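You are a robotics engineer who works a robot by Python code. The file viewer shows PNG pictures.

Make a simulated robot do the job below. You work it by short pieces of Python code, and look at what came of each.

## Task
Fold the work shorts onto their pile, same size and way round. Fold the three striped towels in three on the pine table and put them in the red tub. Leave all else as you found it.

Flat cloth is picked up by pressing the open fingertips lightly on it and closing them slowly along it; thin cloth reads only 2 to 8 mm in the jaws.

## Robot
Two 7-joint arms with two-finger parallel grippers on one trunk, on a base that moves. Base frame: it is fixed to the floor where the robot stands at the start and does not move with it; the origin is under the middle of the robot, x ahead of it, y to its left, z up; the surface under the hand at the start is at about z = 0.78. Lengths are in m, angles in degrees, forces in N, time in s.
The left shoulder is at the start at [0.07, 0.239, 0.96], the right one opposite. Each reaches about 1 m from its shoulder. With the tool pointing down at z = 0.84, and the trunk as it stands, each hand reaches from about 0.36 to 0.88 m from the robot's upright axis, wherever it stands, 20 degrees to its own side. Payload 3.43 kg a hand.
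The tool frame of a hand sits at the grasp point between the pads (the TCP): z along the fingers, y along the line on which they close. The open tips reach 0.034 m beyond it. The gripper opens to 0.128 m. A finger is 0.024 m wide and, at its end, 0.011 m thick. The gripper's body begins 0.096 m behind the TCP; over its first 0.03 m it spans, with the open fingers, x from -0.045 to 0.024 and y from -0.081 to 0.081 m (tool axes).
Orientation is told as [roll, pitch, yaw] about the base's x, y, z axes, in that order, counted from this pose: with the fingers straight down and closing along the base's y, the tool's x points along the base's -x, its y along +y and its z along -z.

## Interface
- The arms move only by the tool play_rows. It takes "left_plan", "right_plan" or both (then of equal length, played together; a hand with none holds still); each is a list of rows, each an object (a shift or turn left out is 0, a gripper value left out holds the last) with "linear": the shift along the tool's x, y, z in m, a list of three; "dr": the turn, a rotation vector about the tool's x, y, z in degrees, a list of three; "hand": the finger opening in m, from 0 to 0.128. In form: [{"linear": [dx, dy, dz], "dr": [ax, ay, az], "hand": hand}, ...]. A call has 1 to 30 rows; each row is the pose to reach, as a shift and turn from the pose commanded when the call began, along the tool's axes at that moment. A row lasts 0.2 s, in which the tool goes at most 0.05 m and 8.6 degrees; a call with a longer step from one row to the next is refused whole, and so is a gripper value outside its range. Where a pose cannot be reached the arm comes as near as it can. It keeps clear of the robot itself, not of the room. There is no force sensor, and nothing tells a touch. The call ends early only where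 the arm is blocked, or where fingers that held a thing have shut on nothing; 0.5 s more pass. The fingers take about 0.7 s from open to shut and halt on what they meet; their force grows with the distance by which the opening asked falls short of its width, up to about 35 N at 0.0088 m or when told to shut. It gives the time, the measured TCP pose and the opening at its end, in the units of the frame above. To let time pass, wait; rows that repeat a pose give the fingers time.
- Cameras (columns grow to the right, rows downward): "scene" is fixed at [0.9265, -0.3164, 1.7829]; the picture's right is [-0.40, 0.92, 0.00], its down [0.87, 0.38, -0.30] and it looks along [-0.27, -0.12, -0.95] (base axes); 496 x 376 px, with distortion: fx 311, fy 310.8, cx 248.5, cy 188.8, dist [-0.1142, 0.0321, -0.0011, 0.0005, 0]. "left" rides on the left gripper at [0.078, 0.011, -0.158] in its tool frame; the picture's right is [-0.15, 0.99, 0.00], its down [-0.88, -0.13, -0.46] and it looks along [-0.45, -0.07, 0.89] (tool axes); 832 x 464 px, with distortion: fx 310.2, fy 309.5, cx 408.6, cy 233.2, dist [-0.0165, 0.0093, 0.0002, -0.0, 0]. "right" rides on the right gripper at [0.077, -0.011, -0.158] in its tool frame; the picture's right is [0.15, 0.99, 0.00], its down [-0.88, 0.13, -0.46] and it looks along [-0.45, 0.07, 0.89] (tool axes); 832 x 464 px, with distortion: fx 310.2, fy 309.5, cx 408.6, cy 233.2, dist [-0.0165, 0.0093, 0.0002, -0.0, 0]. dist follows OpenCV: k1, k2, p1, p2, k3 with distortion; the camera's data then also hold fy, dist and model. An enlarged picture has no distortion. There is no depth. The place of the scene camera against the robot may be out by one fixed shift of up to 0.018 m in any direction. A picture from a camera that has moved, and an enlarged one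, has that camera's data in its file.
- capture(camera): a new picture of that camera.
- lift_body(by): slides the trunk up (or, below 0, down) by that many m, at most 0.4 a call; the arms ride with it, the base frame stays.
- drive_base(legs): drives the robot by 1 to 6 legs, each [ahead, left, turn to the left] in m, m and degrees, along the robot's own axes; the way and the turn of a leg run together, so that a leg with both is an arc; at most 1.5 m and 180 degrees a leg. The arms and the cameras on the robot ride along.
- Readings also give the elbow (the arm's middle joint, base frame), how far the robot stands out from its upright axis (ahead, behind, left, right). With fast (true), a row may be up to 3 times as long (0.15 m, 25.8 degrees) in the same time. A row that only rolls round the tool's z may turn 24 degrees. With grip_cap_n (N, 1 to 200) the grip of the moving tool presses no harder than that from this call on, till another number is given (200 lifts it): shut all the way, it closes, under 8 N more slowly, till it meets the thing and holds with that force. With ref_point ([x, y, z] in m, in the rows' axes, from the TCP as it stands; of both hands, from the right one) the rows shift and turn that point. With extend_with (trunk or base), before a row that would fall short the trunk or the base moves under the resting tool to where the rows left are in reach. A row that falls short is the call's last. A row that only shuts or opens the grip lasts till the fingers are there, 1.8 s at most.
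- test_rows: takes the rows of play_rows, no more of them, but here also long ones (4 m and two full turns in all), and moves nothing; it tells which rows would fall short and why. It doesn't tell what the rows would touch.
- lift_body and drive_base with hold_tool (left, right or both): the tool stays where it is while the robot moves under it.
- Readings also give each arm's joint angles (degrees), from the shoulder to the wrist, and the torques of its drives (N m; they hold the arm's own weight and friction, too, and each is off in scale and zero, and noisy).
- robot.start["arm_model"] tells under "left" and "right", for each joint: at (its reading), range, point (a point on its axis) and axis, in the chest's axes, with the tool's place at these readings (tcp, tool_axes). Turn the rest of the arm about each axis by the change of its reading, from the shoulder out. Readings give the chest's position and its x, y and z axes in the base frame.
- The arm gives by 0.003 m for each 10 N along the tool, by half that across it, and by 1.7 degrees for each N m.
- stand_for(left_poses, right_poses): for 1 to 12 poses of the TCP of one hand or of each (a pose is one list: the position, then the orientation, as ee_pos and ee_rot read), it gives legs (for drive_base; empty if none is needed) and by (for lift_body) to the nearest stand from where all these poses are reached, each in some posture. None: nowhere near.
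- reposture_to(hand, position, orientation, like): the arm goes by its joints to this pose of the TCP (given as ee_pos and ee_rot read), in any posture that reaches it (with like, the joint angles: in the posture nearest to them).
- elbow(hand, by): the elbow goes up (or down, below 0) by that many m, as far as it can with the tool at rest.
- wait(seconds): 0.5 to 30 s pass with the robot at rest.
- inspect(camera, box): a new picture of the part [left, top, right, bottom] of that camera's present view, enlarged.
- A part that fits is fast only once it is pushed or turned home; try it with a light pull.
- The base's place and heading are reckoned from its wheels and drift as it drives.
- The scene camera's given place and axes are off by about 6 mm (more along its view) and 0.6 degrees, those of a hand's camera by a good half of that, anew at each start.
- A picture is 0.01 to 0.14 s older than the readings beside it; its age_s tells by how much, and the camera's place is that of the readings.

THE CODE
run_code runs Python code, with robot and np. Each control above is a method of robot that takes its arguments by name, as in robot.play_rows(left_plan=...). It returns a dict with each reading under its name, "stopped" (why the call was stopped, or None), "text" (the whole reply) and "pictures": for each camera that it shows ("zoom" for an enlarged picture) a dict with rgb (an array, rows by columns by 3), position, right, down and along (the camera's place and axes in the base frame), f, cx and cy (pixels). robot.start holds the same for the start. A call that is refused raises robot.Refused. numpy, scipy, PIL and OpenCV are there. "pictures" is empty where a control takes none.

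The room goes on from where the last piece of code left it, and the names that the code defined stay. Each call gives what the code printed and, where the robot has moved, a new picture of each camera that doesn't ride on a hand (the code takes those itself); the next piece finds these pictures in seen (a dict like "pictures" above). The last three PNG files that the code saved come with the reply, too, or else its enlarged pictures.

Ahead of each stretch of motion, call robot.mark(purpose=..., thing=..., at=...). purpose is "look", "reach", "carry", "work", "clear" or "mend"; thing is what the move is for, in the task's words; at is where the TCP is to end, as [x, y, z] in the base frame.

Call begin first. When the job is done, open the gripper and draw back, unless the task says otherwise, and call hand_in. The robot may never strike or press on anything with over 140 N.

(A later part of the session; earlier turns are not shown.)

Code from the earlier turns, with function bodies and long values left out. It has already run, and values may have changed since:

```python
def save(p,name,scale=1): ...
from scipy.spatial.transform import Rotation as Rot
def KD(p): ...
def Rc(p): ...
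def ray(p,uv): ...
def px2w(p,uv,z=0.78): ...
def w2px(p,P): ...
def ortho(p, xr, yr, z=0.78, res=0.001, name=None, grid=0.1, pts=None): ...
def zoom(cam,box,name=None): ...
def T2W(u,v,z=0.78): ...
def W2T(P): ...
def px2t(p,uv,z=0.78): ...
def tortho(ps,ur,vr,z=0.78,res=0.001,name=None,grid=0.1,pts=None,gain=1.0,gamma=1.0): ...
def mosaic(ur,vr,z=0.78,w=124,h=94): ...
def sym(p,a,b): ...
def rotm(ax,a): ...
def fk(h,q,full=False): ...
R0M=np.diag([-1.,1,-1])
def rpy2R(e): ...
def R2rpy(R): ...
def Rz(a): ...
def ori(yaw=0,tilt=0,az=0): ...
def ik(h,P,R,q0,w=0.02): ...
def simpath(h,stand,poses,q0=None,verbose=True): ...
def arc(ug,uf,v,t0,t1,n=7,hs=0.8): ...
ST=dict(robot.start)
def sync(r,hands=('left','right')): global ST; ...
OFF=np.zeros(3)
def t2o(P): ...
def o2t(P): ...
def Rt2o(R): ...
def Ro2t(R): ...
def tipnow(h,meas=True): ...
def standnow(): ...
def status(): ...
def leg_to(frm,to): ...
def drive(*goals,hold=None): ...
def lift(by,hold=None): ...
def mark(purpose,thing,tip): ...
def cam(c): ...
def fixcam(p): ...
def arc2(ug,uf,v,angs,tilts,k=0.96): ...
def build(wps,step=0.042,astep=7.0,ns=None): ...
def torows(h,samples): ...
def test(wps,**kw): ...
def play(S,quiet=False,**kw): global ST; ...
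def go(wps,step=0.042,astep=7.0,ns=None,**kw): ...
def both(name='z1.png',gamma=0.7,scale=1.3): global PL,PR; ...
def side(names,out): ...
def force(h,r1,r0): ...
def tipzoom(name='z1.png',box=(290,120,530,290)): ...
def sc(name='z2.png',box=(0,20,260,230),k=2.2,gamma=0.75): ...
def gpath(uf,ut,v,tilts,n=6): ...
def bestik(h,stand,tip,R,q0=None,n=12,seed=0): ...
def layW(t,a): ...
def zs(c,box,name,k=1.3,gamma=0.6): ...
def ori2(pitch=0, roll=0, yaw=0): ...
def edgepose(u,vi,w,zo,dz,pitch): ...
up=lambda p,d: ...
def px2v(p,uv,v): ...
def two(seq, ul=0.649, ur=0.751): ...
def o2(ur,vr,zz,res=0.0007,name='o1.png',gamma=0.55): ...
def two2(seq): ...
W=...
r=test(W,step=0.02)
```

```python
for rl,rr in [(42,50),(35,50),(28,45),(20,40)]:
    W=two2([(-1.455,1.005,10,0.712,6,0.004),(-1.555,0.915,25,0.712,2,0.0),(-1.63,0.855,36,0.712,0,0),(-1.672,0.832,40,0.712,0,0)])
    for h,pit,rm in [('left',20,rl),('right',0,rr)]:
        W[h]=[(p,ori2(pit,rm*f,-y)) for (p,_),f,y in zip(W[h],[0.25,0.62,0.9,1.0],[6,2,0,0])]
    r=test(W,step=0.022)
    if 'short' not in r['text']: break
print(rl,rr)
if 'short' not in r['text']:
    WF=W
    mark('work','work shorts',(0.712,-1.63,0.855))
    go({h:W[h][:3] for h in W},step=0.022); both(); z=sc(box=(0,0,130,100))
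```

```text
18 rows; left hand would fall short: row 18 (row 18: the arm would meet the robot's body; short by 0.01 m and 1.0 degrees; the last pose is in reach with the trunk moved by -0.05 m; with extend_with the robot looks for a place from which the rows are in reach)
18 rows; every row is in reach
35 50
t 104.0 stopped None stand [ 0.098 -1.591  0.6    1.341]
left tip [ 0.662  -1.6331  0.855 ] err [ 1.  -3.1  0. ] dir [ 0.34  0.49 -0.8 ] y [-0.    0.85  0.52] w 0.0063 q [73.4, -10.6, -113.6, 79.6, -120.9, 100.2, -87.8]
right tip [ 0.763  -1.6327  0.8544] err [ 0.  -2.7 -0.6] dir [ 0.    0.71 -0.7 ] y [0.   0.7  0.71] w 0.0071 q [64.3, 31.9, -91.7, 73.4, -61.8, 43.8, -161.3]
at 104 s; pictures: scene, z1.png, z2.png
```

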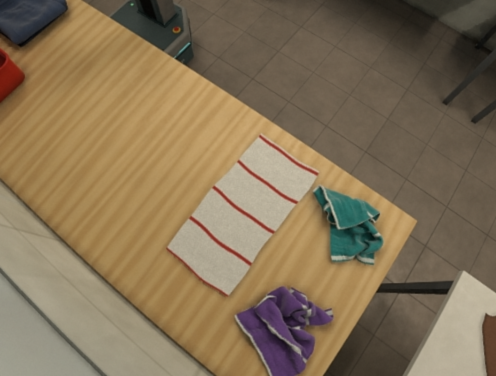

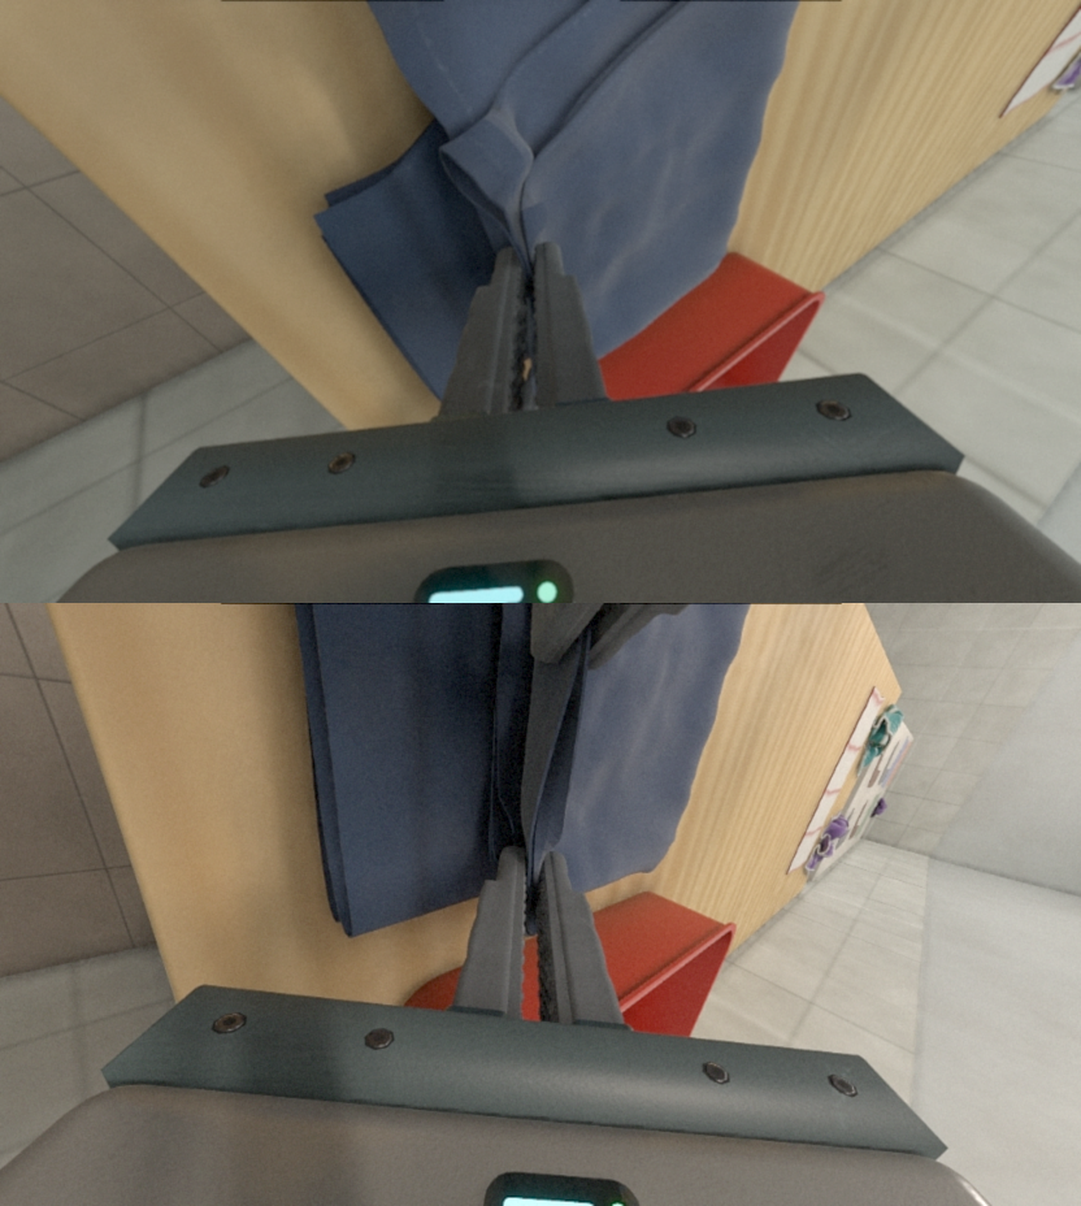

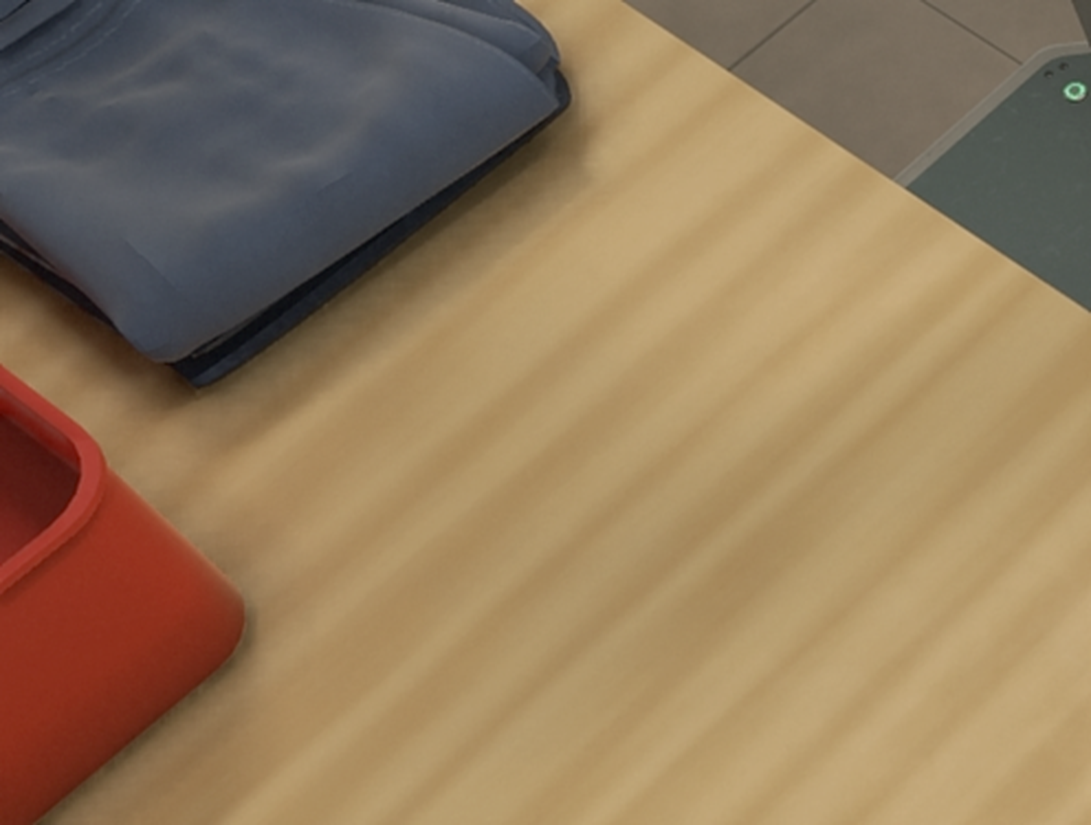

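```python
print(px2t(z,np.array([[165,362],[350,250],[557,100]])/2.2,0.818).round(3), px2t(z,np.array([[195,354],[553,62]])/2.2,0.80).round(3))
W={'left':[((0.661,-1.682,0.826),ori2(20,33,0))],'right':[((0.763,-1.675,0.826),ori2(0,50,0))]}
r=test(W,step=0.016)
if 'short' not in r['text']:
    mark('work','work shorts',(0.712,-1.68,0.826))
    go(W,step=0.016); both(); z=sc(box=(0,0,130,100))
```

```text
[[ 0.817 -1.426  0.818]
 [ 0.705 -1.405  0.818]
 [ 0.562 -1.396  0.818]] [[ 0.8   -1.442  0.8  ]
 [ 0.536 -1.443  0.8  ]]
4 rows; every row is in reach
t 105.4 stopped None stand [ 0.098 -1.591  0.6    1.34 ]
left tip [ 0.6625 -1.6846  0.8261] err [ 1.5 -2.6  0.1] dir [ 0.34  0.51 -0.79] y [-0.    0.84  0.55] w 0.0065 q [69.1, -19.7, -115.7, 63.9, -121.3, 98.0, -92.8]
right tip [ 0.7637 -1.6775  0.826 ] err [ 0.7 -2.5 -0. ] dir [-0.    0.77 -0.64] y [-0.    0.64  0.77] w 0.0071 q [50.6, 32.4, -69.9, 65.8, -67.1, 55.6, -171.8]
at 106 s; pictures: scene, z1.png, z2.png
```

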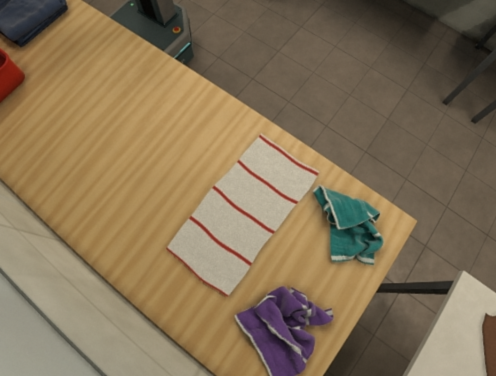

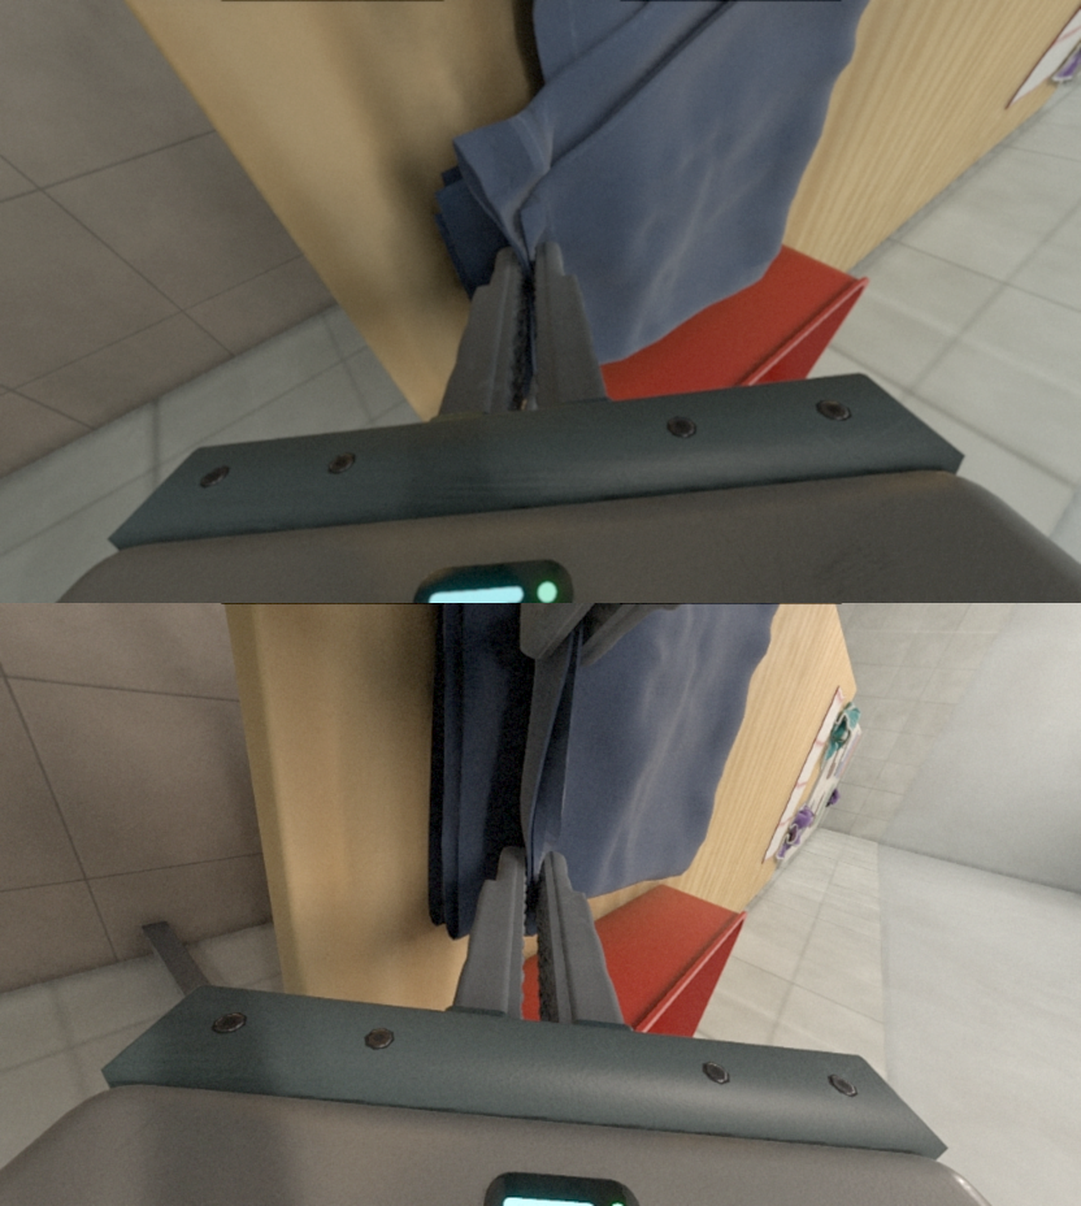

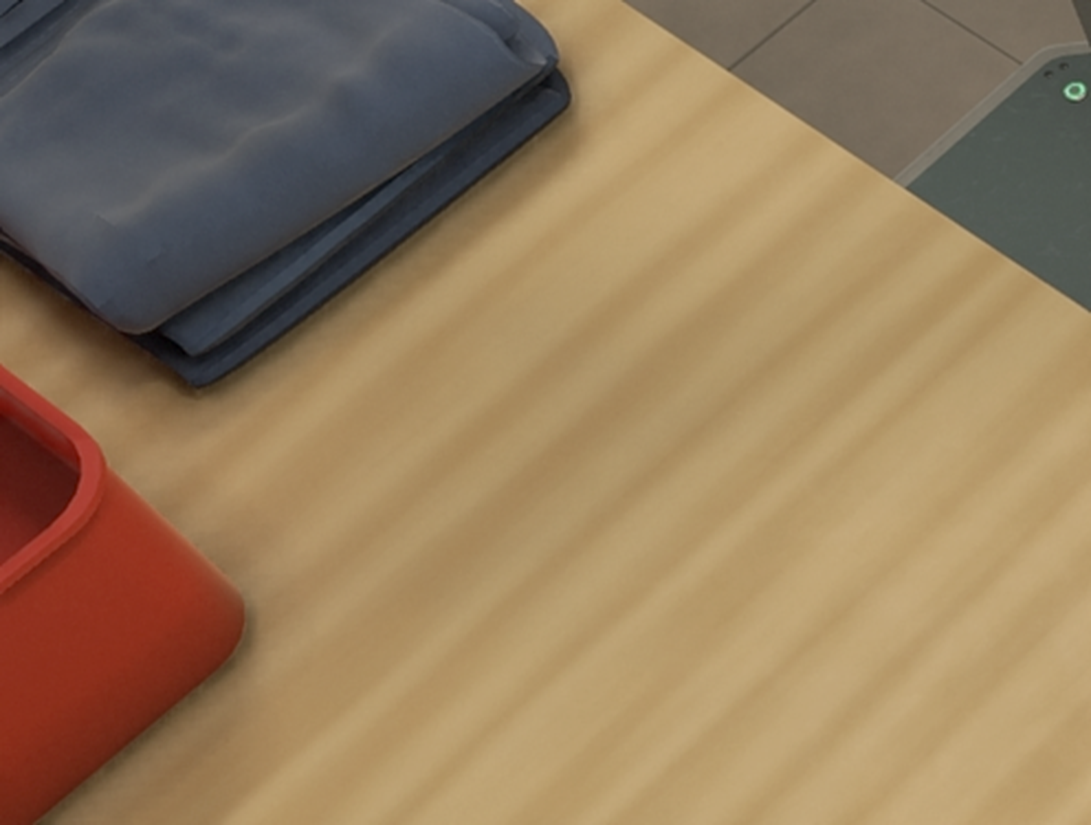

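```python
W={'left':[((0.661,-1.684,0.829),ori2(20,31,0),0.028),((0.66,-1.728,0.842),ori2(20,18,0),0.035),((0.655,-1.735,0.90),ori2(15,8,0),0.045),((0.60,-1.55,1.03),ori2(0,0,0),0.05)],
   'right':[((0.763,-1.678,0.831),ori2(0,49,0),0.028),((0.763,-1.728,0.845),ori2(0,42,0),0.035),((0.763,-1.76,0.91),ori2(0,25,0),0.045),((0.63,-1.80,1.05),ori2(0,0,0),0.05)]}
r=test(W,ns=[3,3,2,0])
if 'short' not in r['text']:
    mark('clear','work shorts',(0.62,-1.68,1.04))
    go(W,ns=[3,3,2,0]); both(); o2((0.45,0.9),(-1.8,-1.35),0.82); both(); z=sc(box=(0,0,130,100))
```

```text
18 rows; every row is in reach
t 110.6 stopped None stand [ 0.098 -1.591  0.5    1.34 ]
left tip [ 0.6012 -1.551   1.0293] err [ 1.2 -1.  -0.7] dir [ 0.  0. -1.] y [-0.  1.  0.] w 0.0485 q [81.6, 22.2, -86.0, 114.9, -97.1, 94.0, -88.1]
right tip [ 0.6304 -1.8001  1.0495] err [ 0.4 -0.1 -0.5] dir [ 0.  0. -1.] y [0. 1. 0.] w 0.0483 q [85.8, 46.3, -87.5, 118.8, -93.1, 90.7, -107.0]
at 111 s; pictures: scene, o1.png, z1.png, z2.png
```

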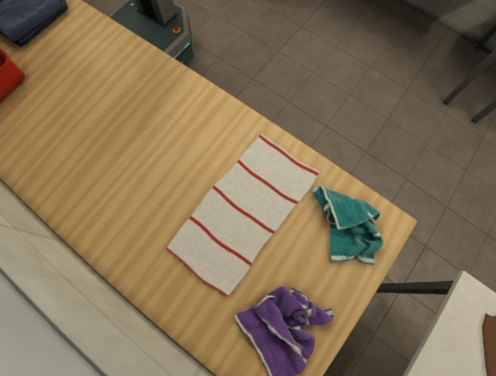

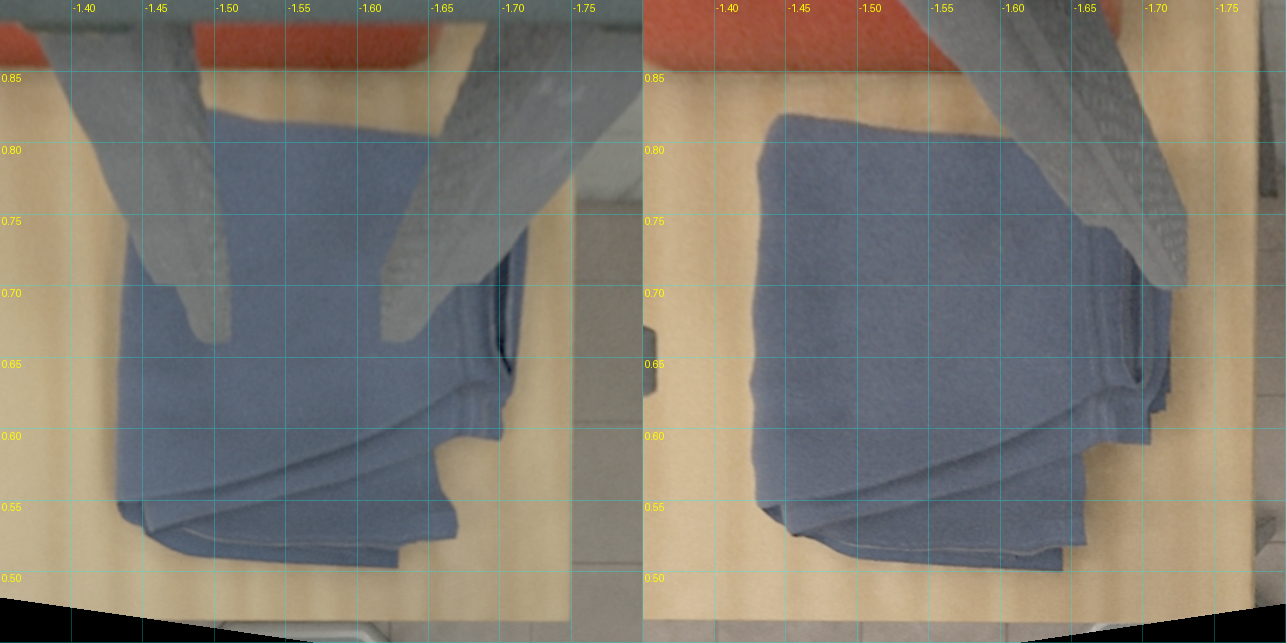

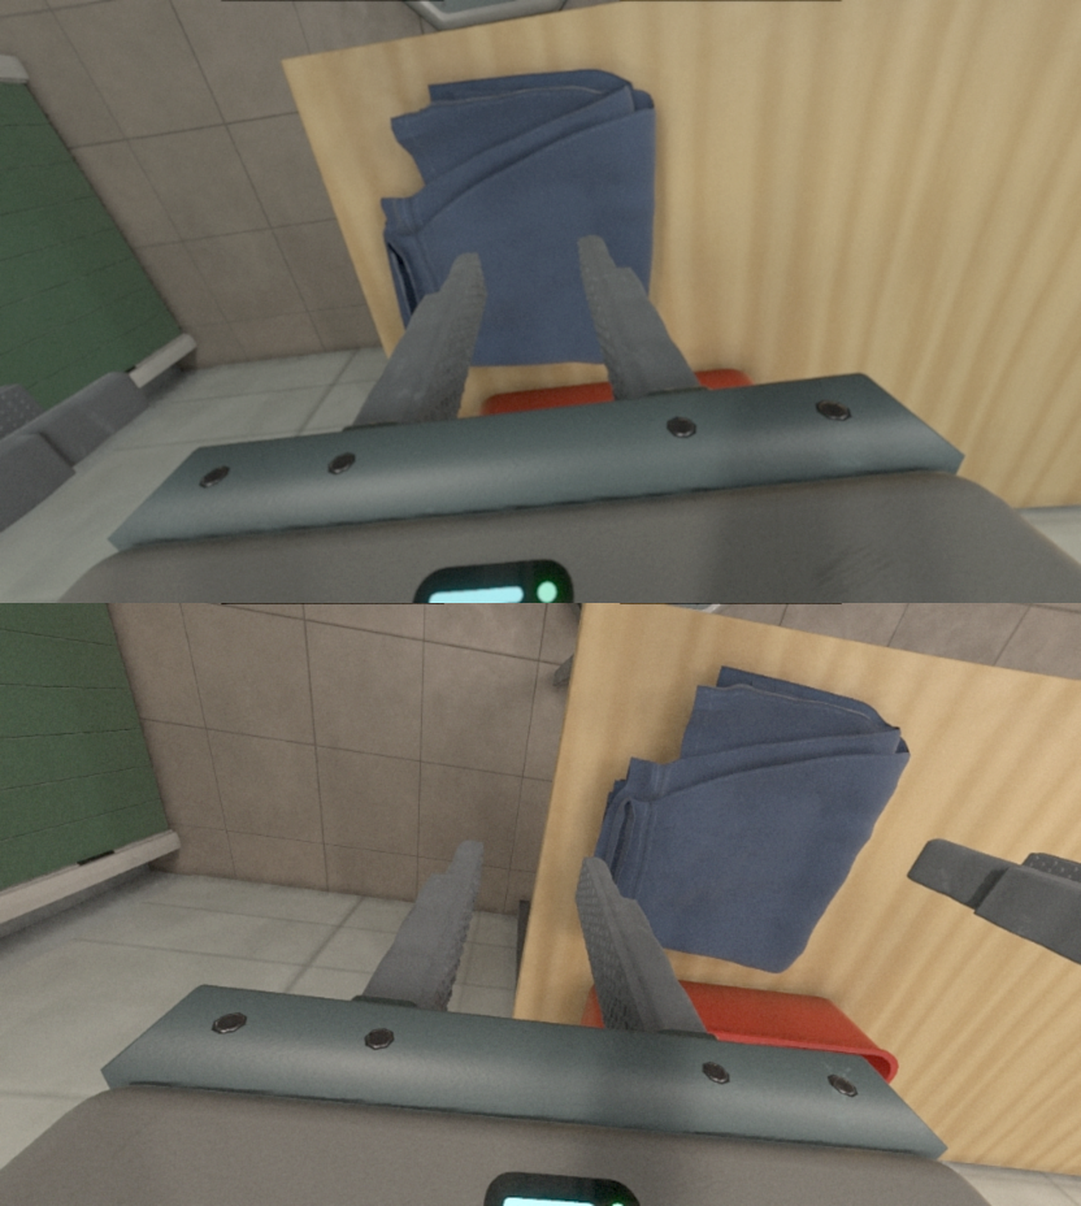

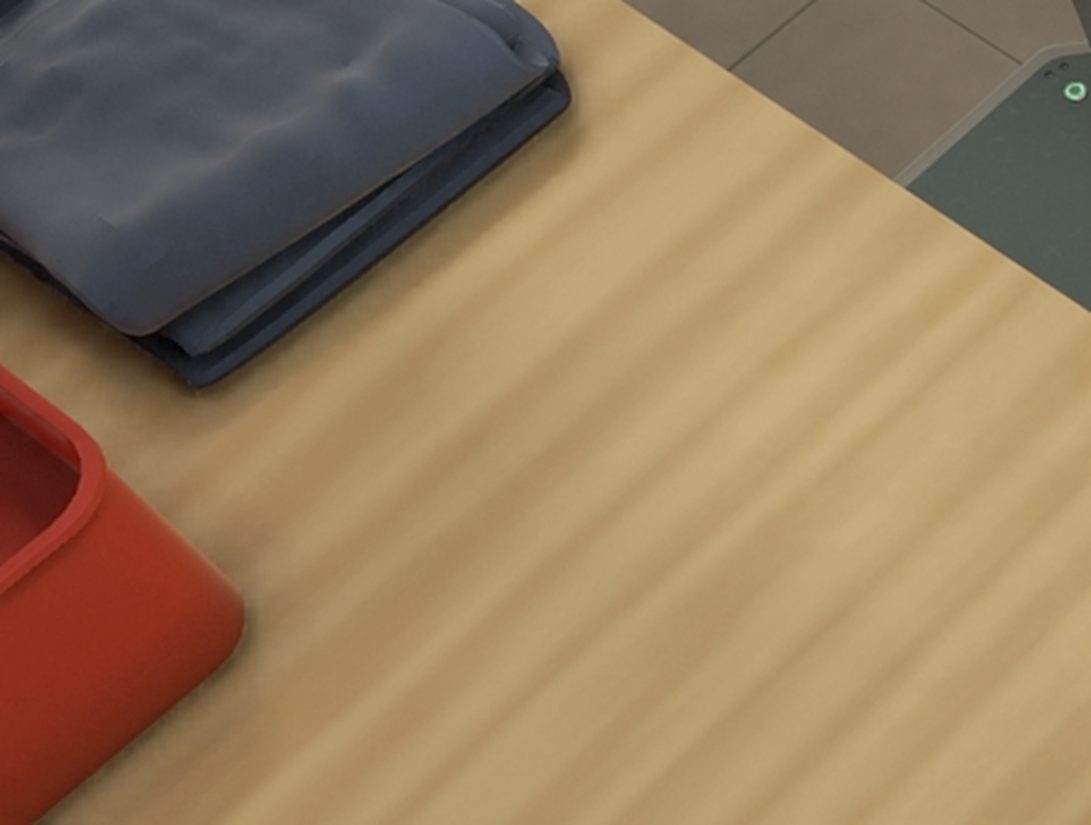

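```python
_=zs('left',(260,120,400,280),'z1.png'); _=zs('right',(430,100,560,250),'z2.png')
tortho(robot.capture(camera='scene')['pictures']['scene'],(0.4,1.3),(-0.6,0.35),name='o2.png')
```

```text
at 111 s; pictures: z1.png, z2.png, o2.png
```

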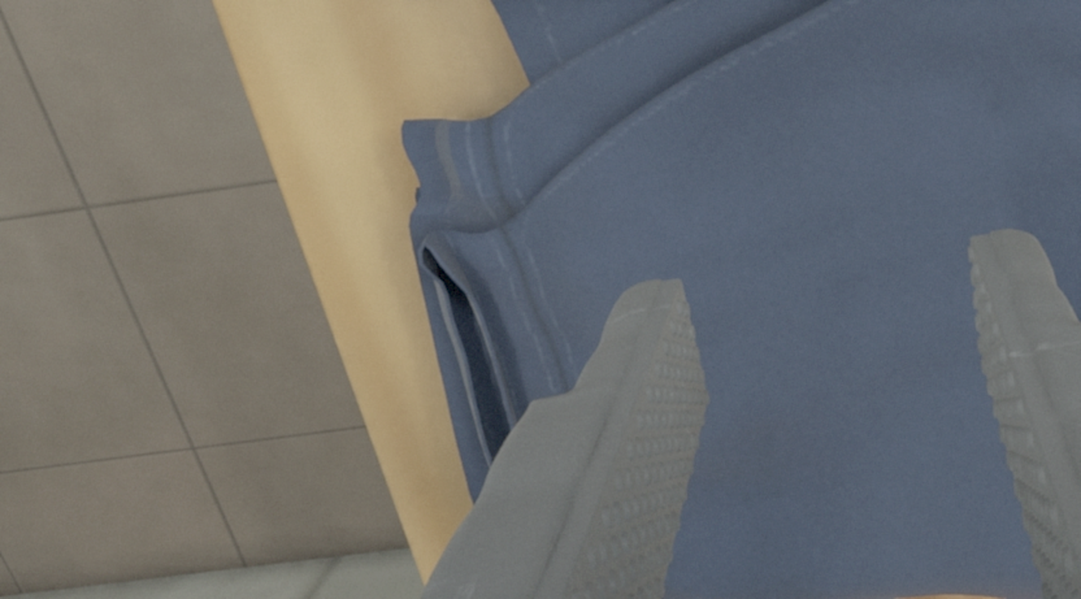

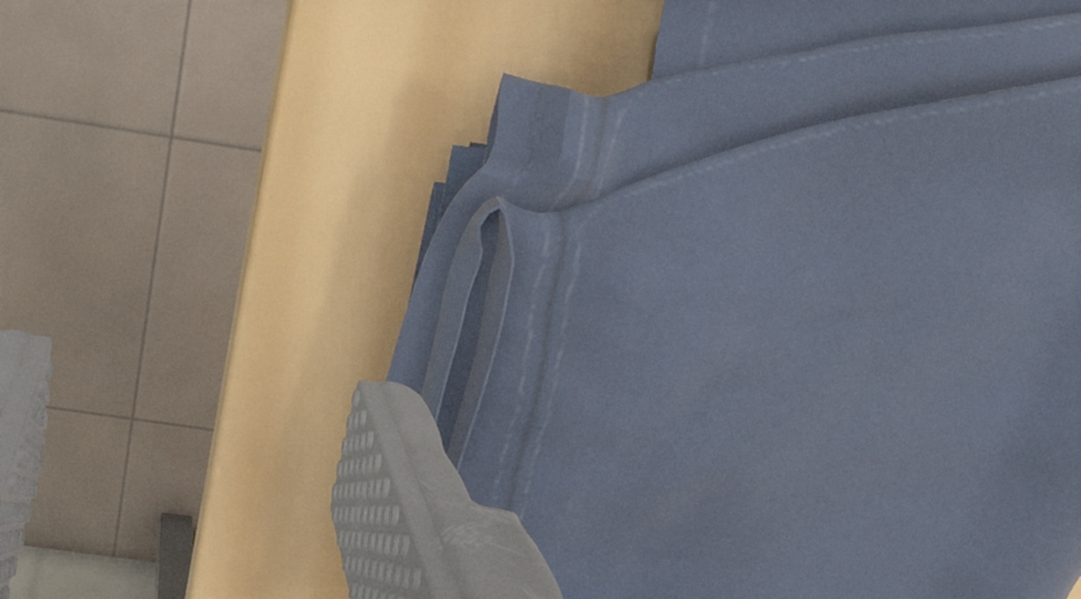

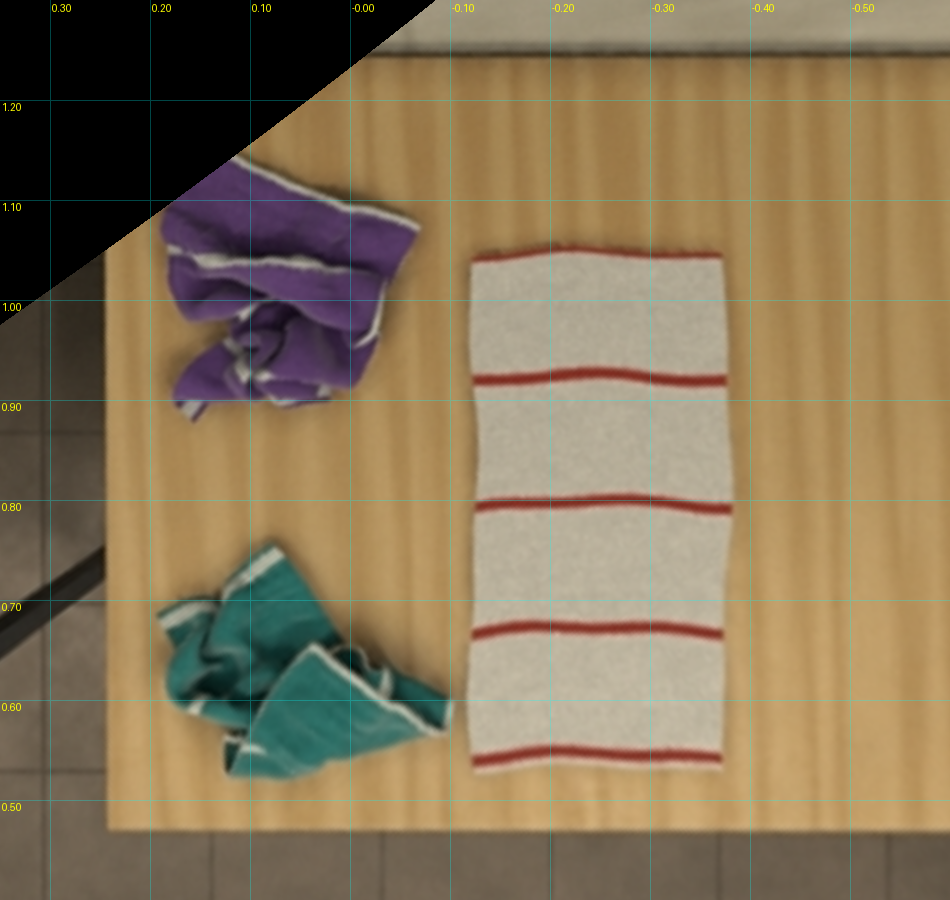

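```python
def oriA(h,tilt=0,fan=0,yaw=0):
    # closing along u, camera inward; tilt>0: fingers point toward +u; fan>0: wrist outward
    s=1 if h=='left' else -1
    return Rz(yaw)@Rot.from_euler('y',-tilt,degrees=True).as_matrix()@Rot.from_euler('x',-s*fan,degrees=True).as_matrix()@Rz(90*s)@R0M
print(oriA('left',20,5).round(2))
for st in [(0.27,-0.25,0,1.34),(0.25,-0.25,0,1.22)]:
    print(st)
    simpath('left',st,[((u,-0.142,zz),oriA('left',t,4)) for u,zz,t in [(0.55,0.78,3),(0.69,0.92,0),(0.84,0.80,-30),(1.025,0.78,-3),(0.89,0.91,10),(0.738,0.805,35),(0.738,0.805,45),(0.72,0.78,5)]],ST['left_joint angles'])
```

```text
[[-0.03 -0.94  0.34]
 [-1.    0.   -0.09]
 [ 0.08 -0.34 -0.94]]
(0.27, -0.25, 0, 1.34)
left [ 0.55 -0.14  0.78] q [  48.   34. -106.  134. -146.   85.   16.] err 0.000 0.0 mg 10 elbow [0.61 0.21 1.08] wrist [ 0.54 -0.12  1.05]
left [ 0.69 -0.14  0.92] q [  74.   35.  -99.  128. -112.   80.    5.] err 0.000 0.0 mg 16 elbow [0.69 0.21 1.24] wrist [ 0.69 -0.12  1.19]
left [ 0.84 -0.14  0.8 ] q [ 68.  13. -99.  52. -76.  87. -52.] err 0.000 0.0 mg 28 elbow [0.73 0.06 1.18] wrist [ 0.97 -0.12  1.03]
left [ 1.02 -0.14  0.78] q [ 67.  -4. -89.  10. -92.  70. -76.] err 0.001 0.1 mg 8 elbow [ 0.73 -0.07  1.18] wrist [ 1.04 -0.12  1.05]
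left [ 0.89 -0.14  0.91] q [  76.   30.  -96.  100. -113.   73.  -16.] err 0.000 0.0 mg 42 elbow [0.71 0.18 1.25] wrist [ 0.84 -0.12  1.18]
left [ 0.74 -0.14  0.8 ] q [  81.   13. -146.  126. -163.   78.   55.] err 0.013 4.4 mg 1 elbow [0.75 0.07 1.25] wrist [ 0.58 -0.13  1.03]
left [ 0.74 -0.14  0.8 ] q [  77.    8. -146.  125. -163.   91.   61.] err 0.011 9.8 mg 1 elbow [0.75 0.03 1.22] wrist [ 0.55 -0.15  1.01]
left [ 0.72 -0.14  0.78] q [  60.   33. -102.  114. -131.   72.   -0.] err 0.000 0.0 mg 30 elbow [0.66 0.2  1.15] wrist [ 0.7  -0.12  1.05]
(0.25, -0.25, 0, 1.22)
left [ 0.55 -0.14  0.78] q [  67.   32. -107.  143. -129.   89.   27.] err 0.019 2.8 mg 1 elbow [0.66 0.19 1.06] wrist [ 0.55 -0.13  1.04]
left [ 0.69 -0.14  0.92] q [ 92.  35. -98. 130. -94.  79.   5.] err 0.000 0.0 mg 14 elbow [0.68 0.21 1.23] wrist [ 0.69 -0.12  1.19]
left [ 0.84 -0.14  0.8 ] q [  80.   17. -104.   61.  -67.   90.  -47.] err 0.000 0.0 mg 25 elbow [0.73 0.08 1.14] wrist [ 0.97 -0.12  1.03]
left [ 1.02 -0.14  0.78] q [ 77.   6. -93.  34. -88.  78. -62.] err 0.000 0.0 mg 29 elbow [0.74 0.01 1.13] wrist [ 1.04 -0.12  1.05]
left [ 0.89 -0.14  0.91] q [  90.   31.  -97.  101. -100.   76.  -18.] err 0.000 0.0 mg 39 elbow [0.7  0.18 1.22] wrist [ 0.84 -0.12  1.18]
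left [ 0.74 -0.14  0.8 ] q [  77.   31. -118.  137. -157.   88.   27.] err 0.000 0.0 mg 7 elbow [0.69 0.18 1.12] wrist [ 0.58 -0.12  1.03]
left [ 0.74 -0.14  0.8 ] q [  92.   11. -146.  139. -163.   91.   60.] err 0.006 2.5 mg 1 elbow [0.74 0.05 1.21] wrist [ 0.55 -0.13  1.  ]
left [ 0.72 -0.14  0.78] q [  75.   34. -103.  123. -117.   76.    3.] err 0.000 0.0 mg 21 elbow [0.68 0.21 1.12] wrist [ 0.7  -0.12  1.05]
at 111 s; pictures: none, as the robot has not moved
```

```python
mark('reach','white striped towel',(0.55,-0.25,0.83))
drive((0.25,-0.255,0)); lift(-0.07)
both()
print(px2t(PL,np.array([[400,100]])))
tortho(PL,(0.45,1.15),(-0.55,0.25),z=0.781,res=0.001,name='a.png',grid=0.05); tortho(PR,(0.45,1.15),(-0.7,0.1),z=0.781,res=0.001,name='b.png',grid=0.05); side(['a.png','b.png'],'o1.png'); both()
```

```text
t 117.2 stopped None stand [ 0.241 -0.253  0.4    1.34 ]
left tip [ 0.738  -0.2122  1.0298] err [0. 0. 0.] dir [ 0.  0. -1.] y [-0.  1.  0.] w 0.0485 q [81.6, 22.2, -86.0, 115.0, -97.1, 94.1, -88.0]
right tip [ 0.767  -0.4614  1.05  ] err [0. 0. 0.] dir [ 0.  0. -1.] y [0.01 1.   0.  ] w 0.0483 q [85.8, 46.3, -87.5, 118.9, -93.1, 90.7, -106.9]
[[ 0.68589814 -0.21424176  0.78      ]]
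at 119 s; pictures: scene, b.png, o1.png, z1.png
```

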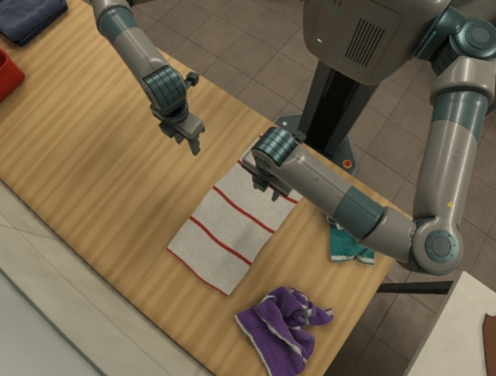

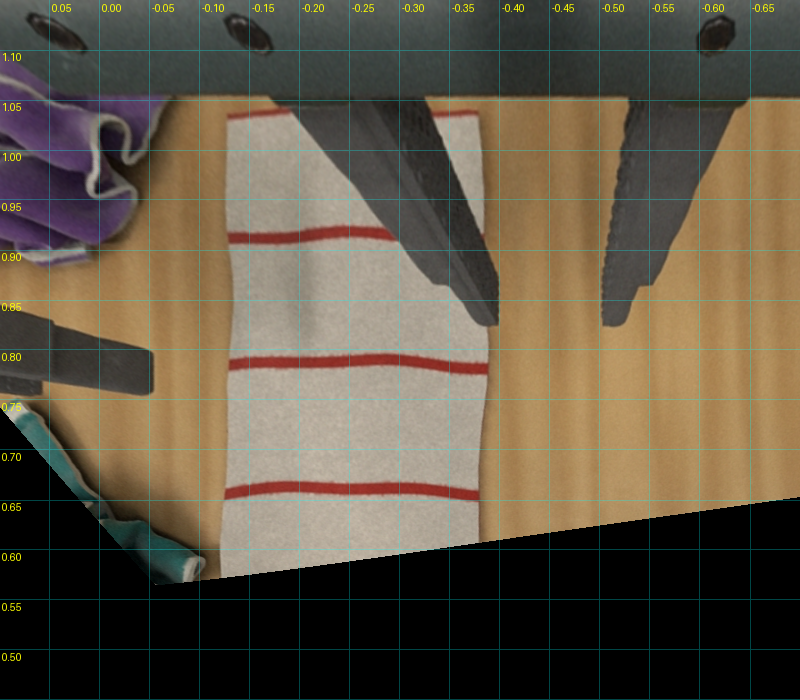

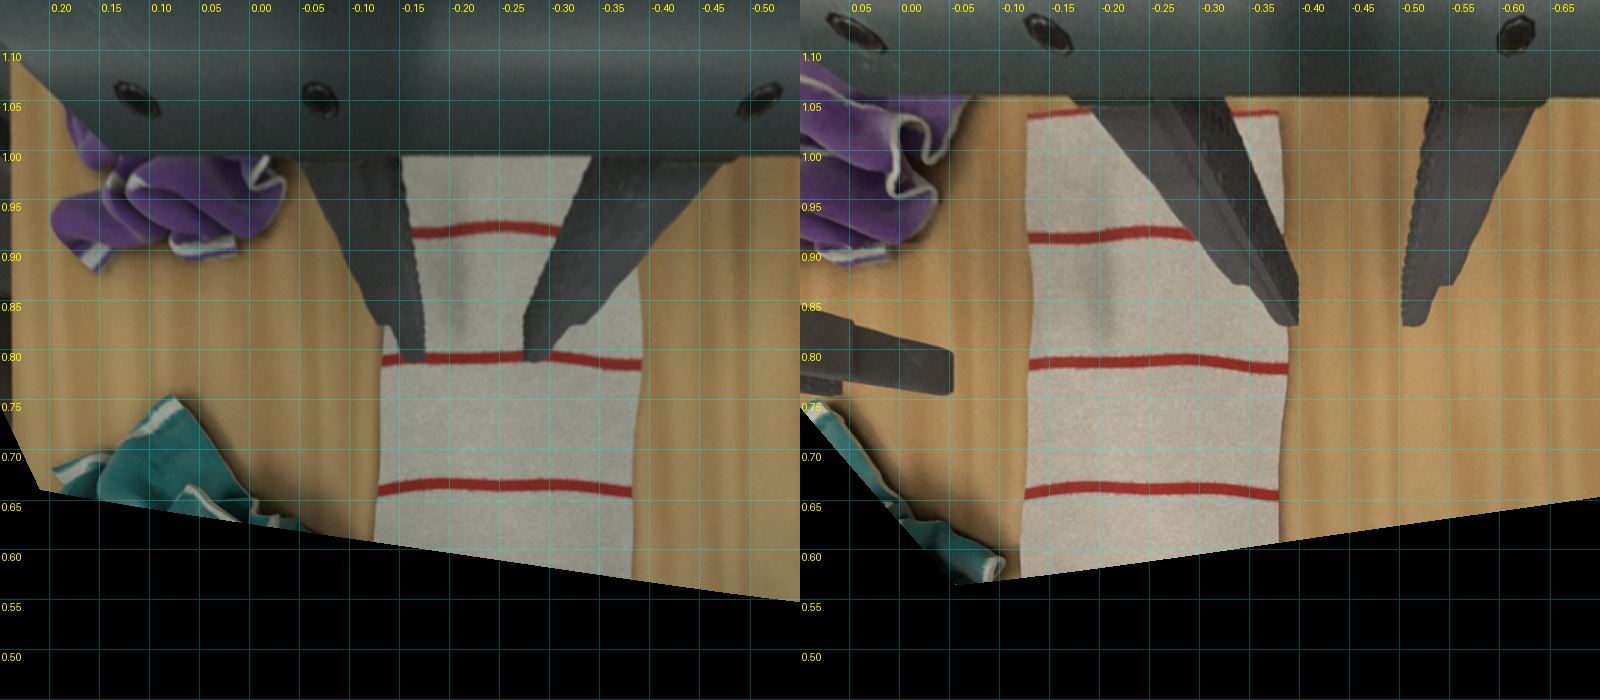

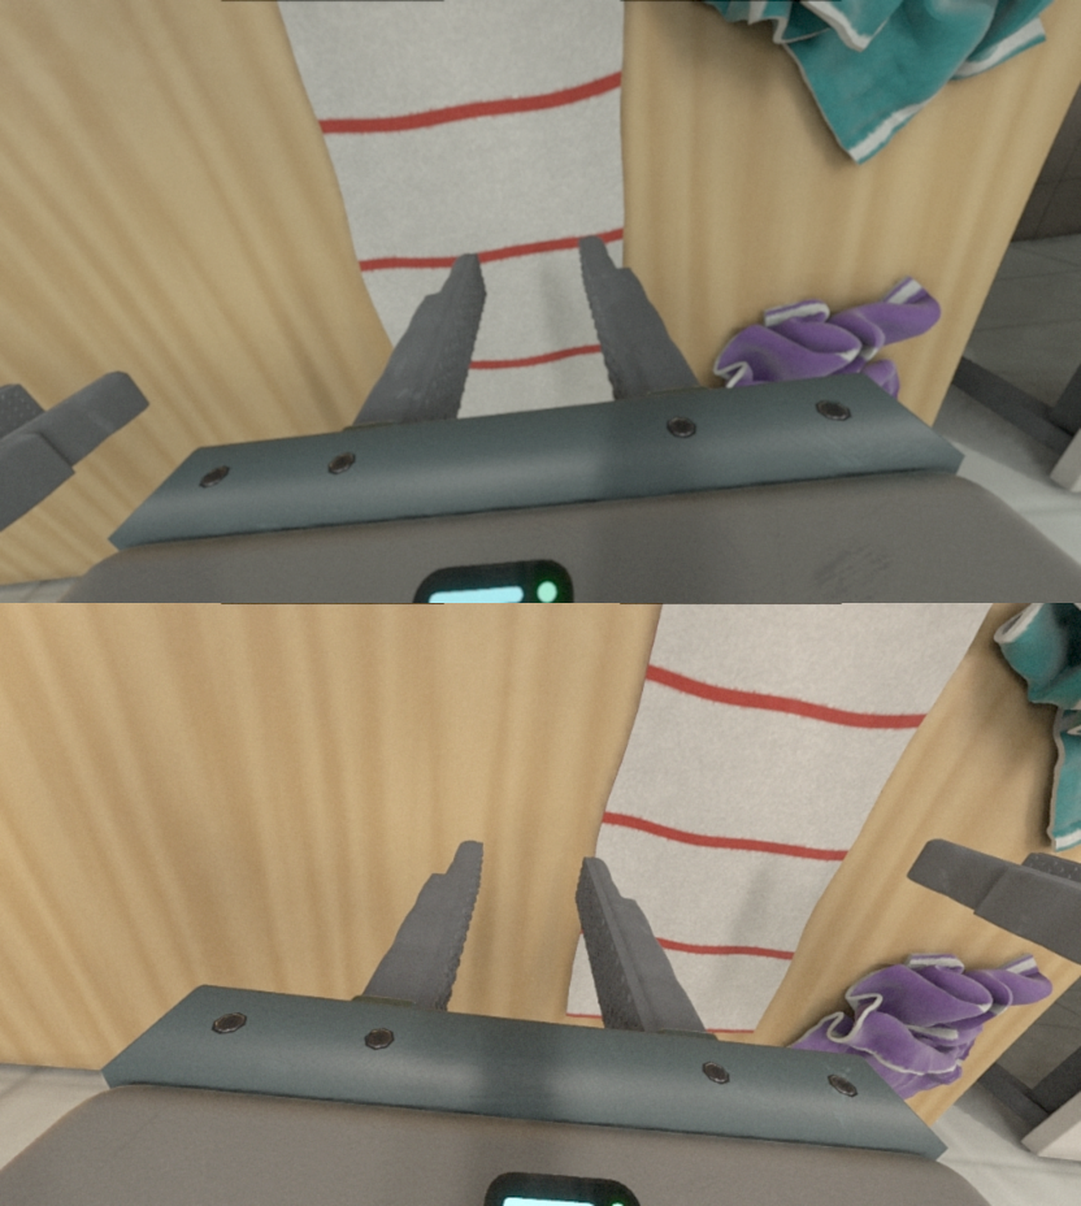

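```python
OFF[:2]+=[-0.008,-0.007]
W={'left':[((0.545,-0.144,0.815),oriA('left',2.5,4),0.036)],'right':[((0.545,-0.349,0.815),oriA('right',2.5,4),0.036)]}
r=test(W)
if 'short' not in r['text']:
    go(W); both()
    def o3(zz=0.781,half=0.09,res=0.0003,name='o1.png',gamma=0.9):
        for h,p,n in [('left',PL,'a.png'),('right',PR,'b.png')]:
            t=tipnow(h)[0]; tortho(p,(t[0]-half,t[0]+half),(t[1]-half,t[1]+half),z=zz,res=res,name=n,gamma=gamma,grid=0.02,pts=[t])
        side(['a.png','b.png'],name)
    o3(); both()
```

```text
13 rows; right hand would fall short: row 13 (row 13: joint 4 at its end (1 is at the shoulder); short by 0.024 m and 7.0 degrees; the last pose is in reach with the trunk moved by 0.05 m; with extend_with the robot looks for a place from which the rows are in reach)
at 119 s; pictures: scene
```

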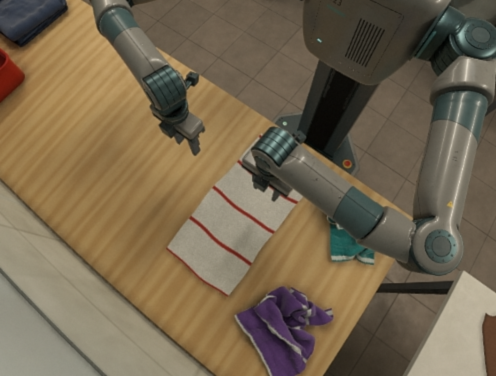

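```python
def o3(zz=0.781,half=0.09,res=0.0003,name='o1.png',gamma=0.9):
    for h,p,n in [('left',PL,'a.png'),('right',PR,'b.png')]:
        t=tipnow(h)[0]; tortho(p,(t[0]-half,t[0]+half),(t[1]-half,t[1]+half),z=zz,res=res,name=n,gamma=gamma,grid=0.02,pts=[t])
    side(['a.png','b.png'],name)
W={'left':[((0.62,-0.15,0.86),oriA('left',0,3,-25),0.04),((0.565,-0.144,0.802),oriA('left',0,3),0.036)],'right':[((0.63,-0.37,0.865),oriA('right',0,3,25),0.04),((0.565,-0.349,0.802),oriA('right',0,3),0.036)]}
W2={'left':W['left']+[((0.545,-0.144,0.779),oriA('left',2,3))],'right':W['right']+[((0.545,-0.349,0.779),oriA('right',2,3))]}
r=test(W2)
if 'short' not in r['text']:
    go(W); both(); o3(); both()
```

```text
14 rows; every row is in reach
t 122.8 stopped None stand [ 0.249 -0.246  0.4    1.27 ]
left tip [ 0.5658 -0.1449  0.8012] err [ 0.8 -0.9 -0.8] dir [-0.   -0.05 -1.  ] y [-1.  0.  0.] w 0.0353 q [51.8, 32.5, -90.7, 138.8, -128.4, 96.7, 12.7]
right tip [ 0.5662 -0.351   0.8002] err [ 1.2 -2.  -1.8] dir [-0.    0.05 -1.  ] y [ 1.  0. -0.] w 0.0363 q [55.0, 34.8, -94.4, 139.5, -128.0, 93.2, 14.0]
at 123 s; pictures: scene, b.png, o1.png, z1.png
```

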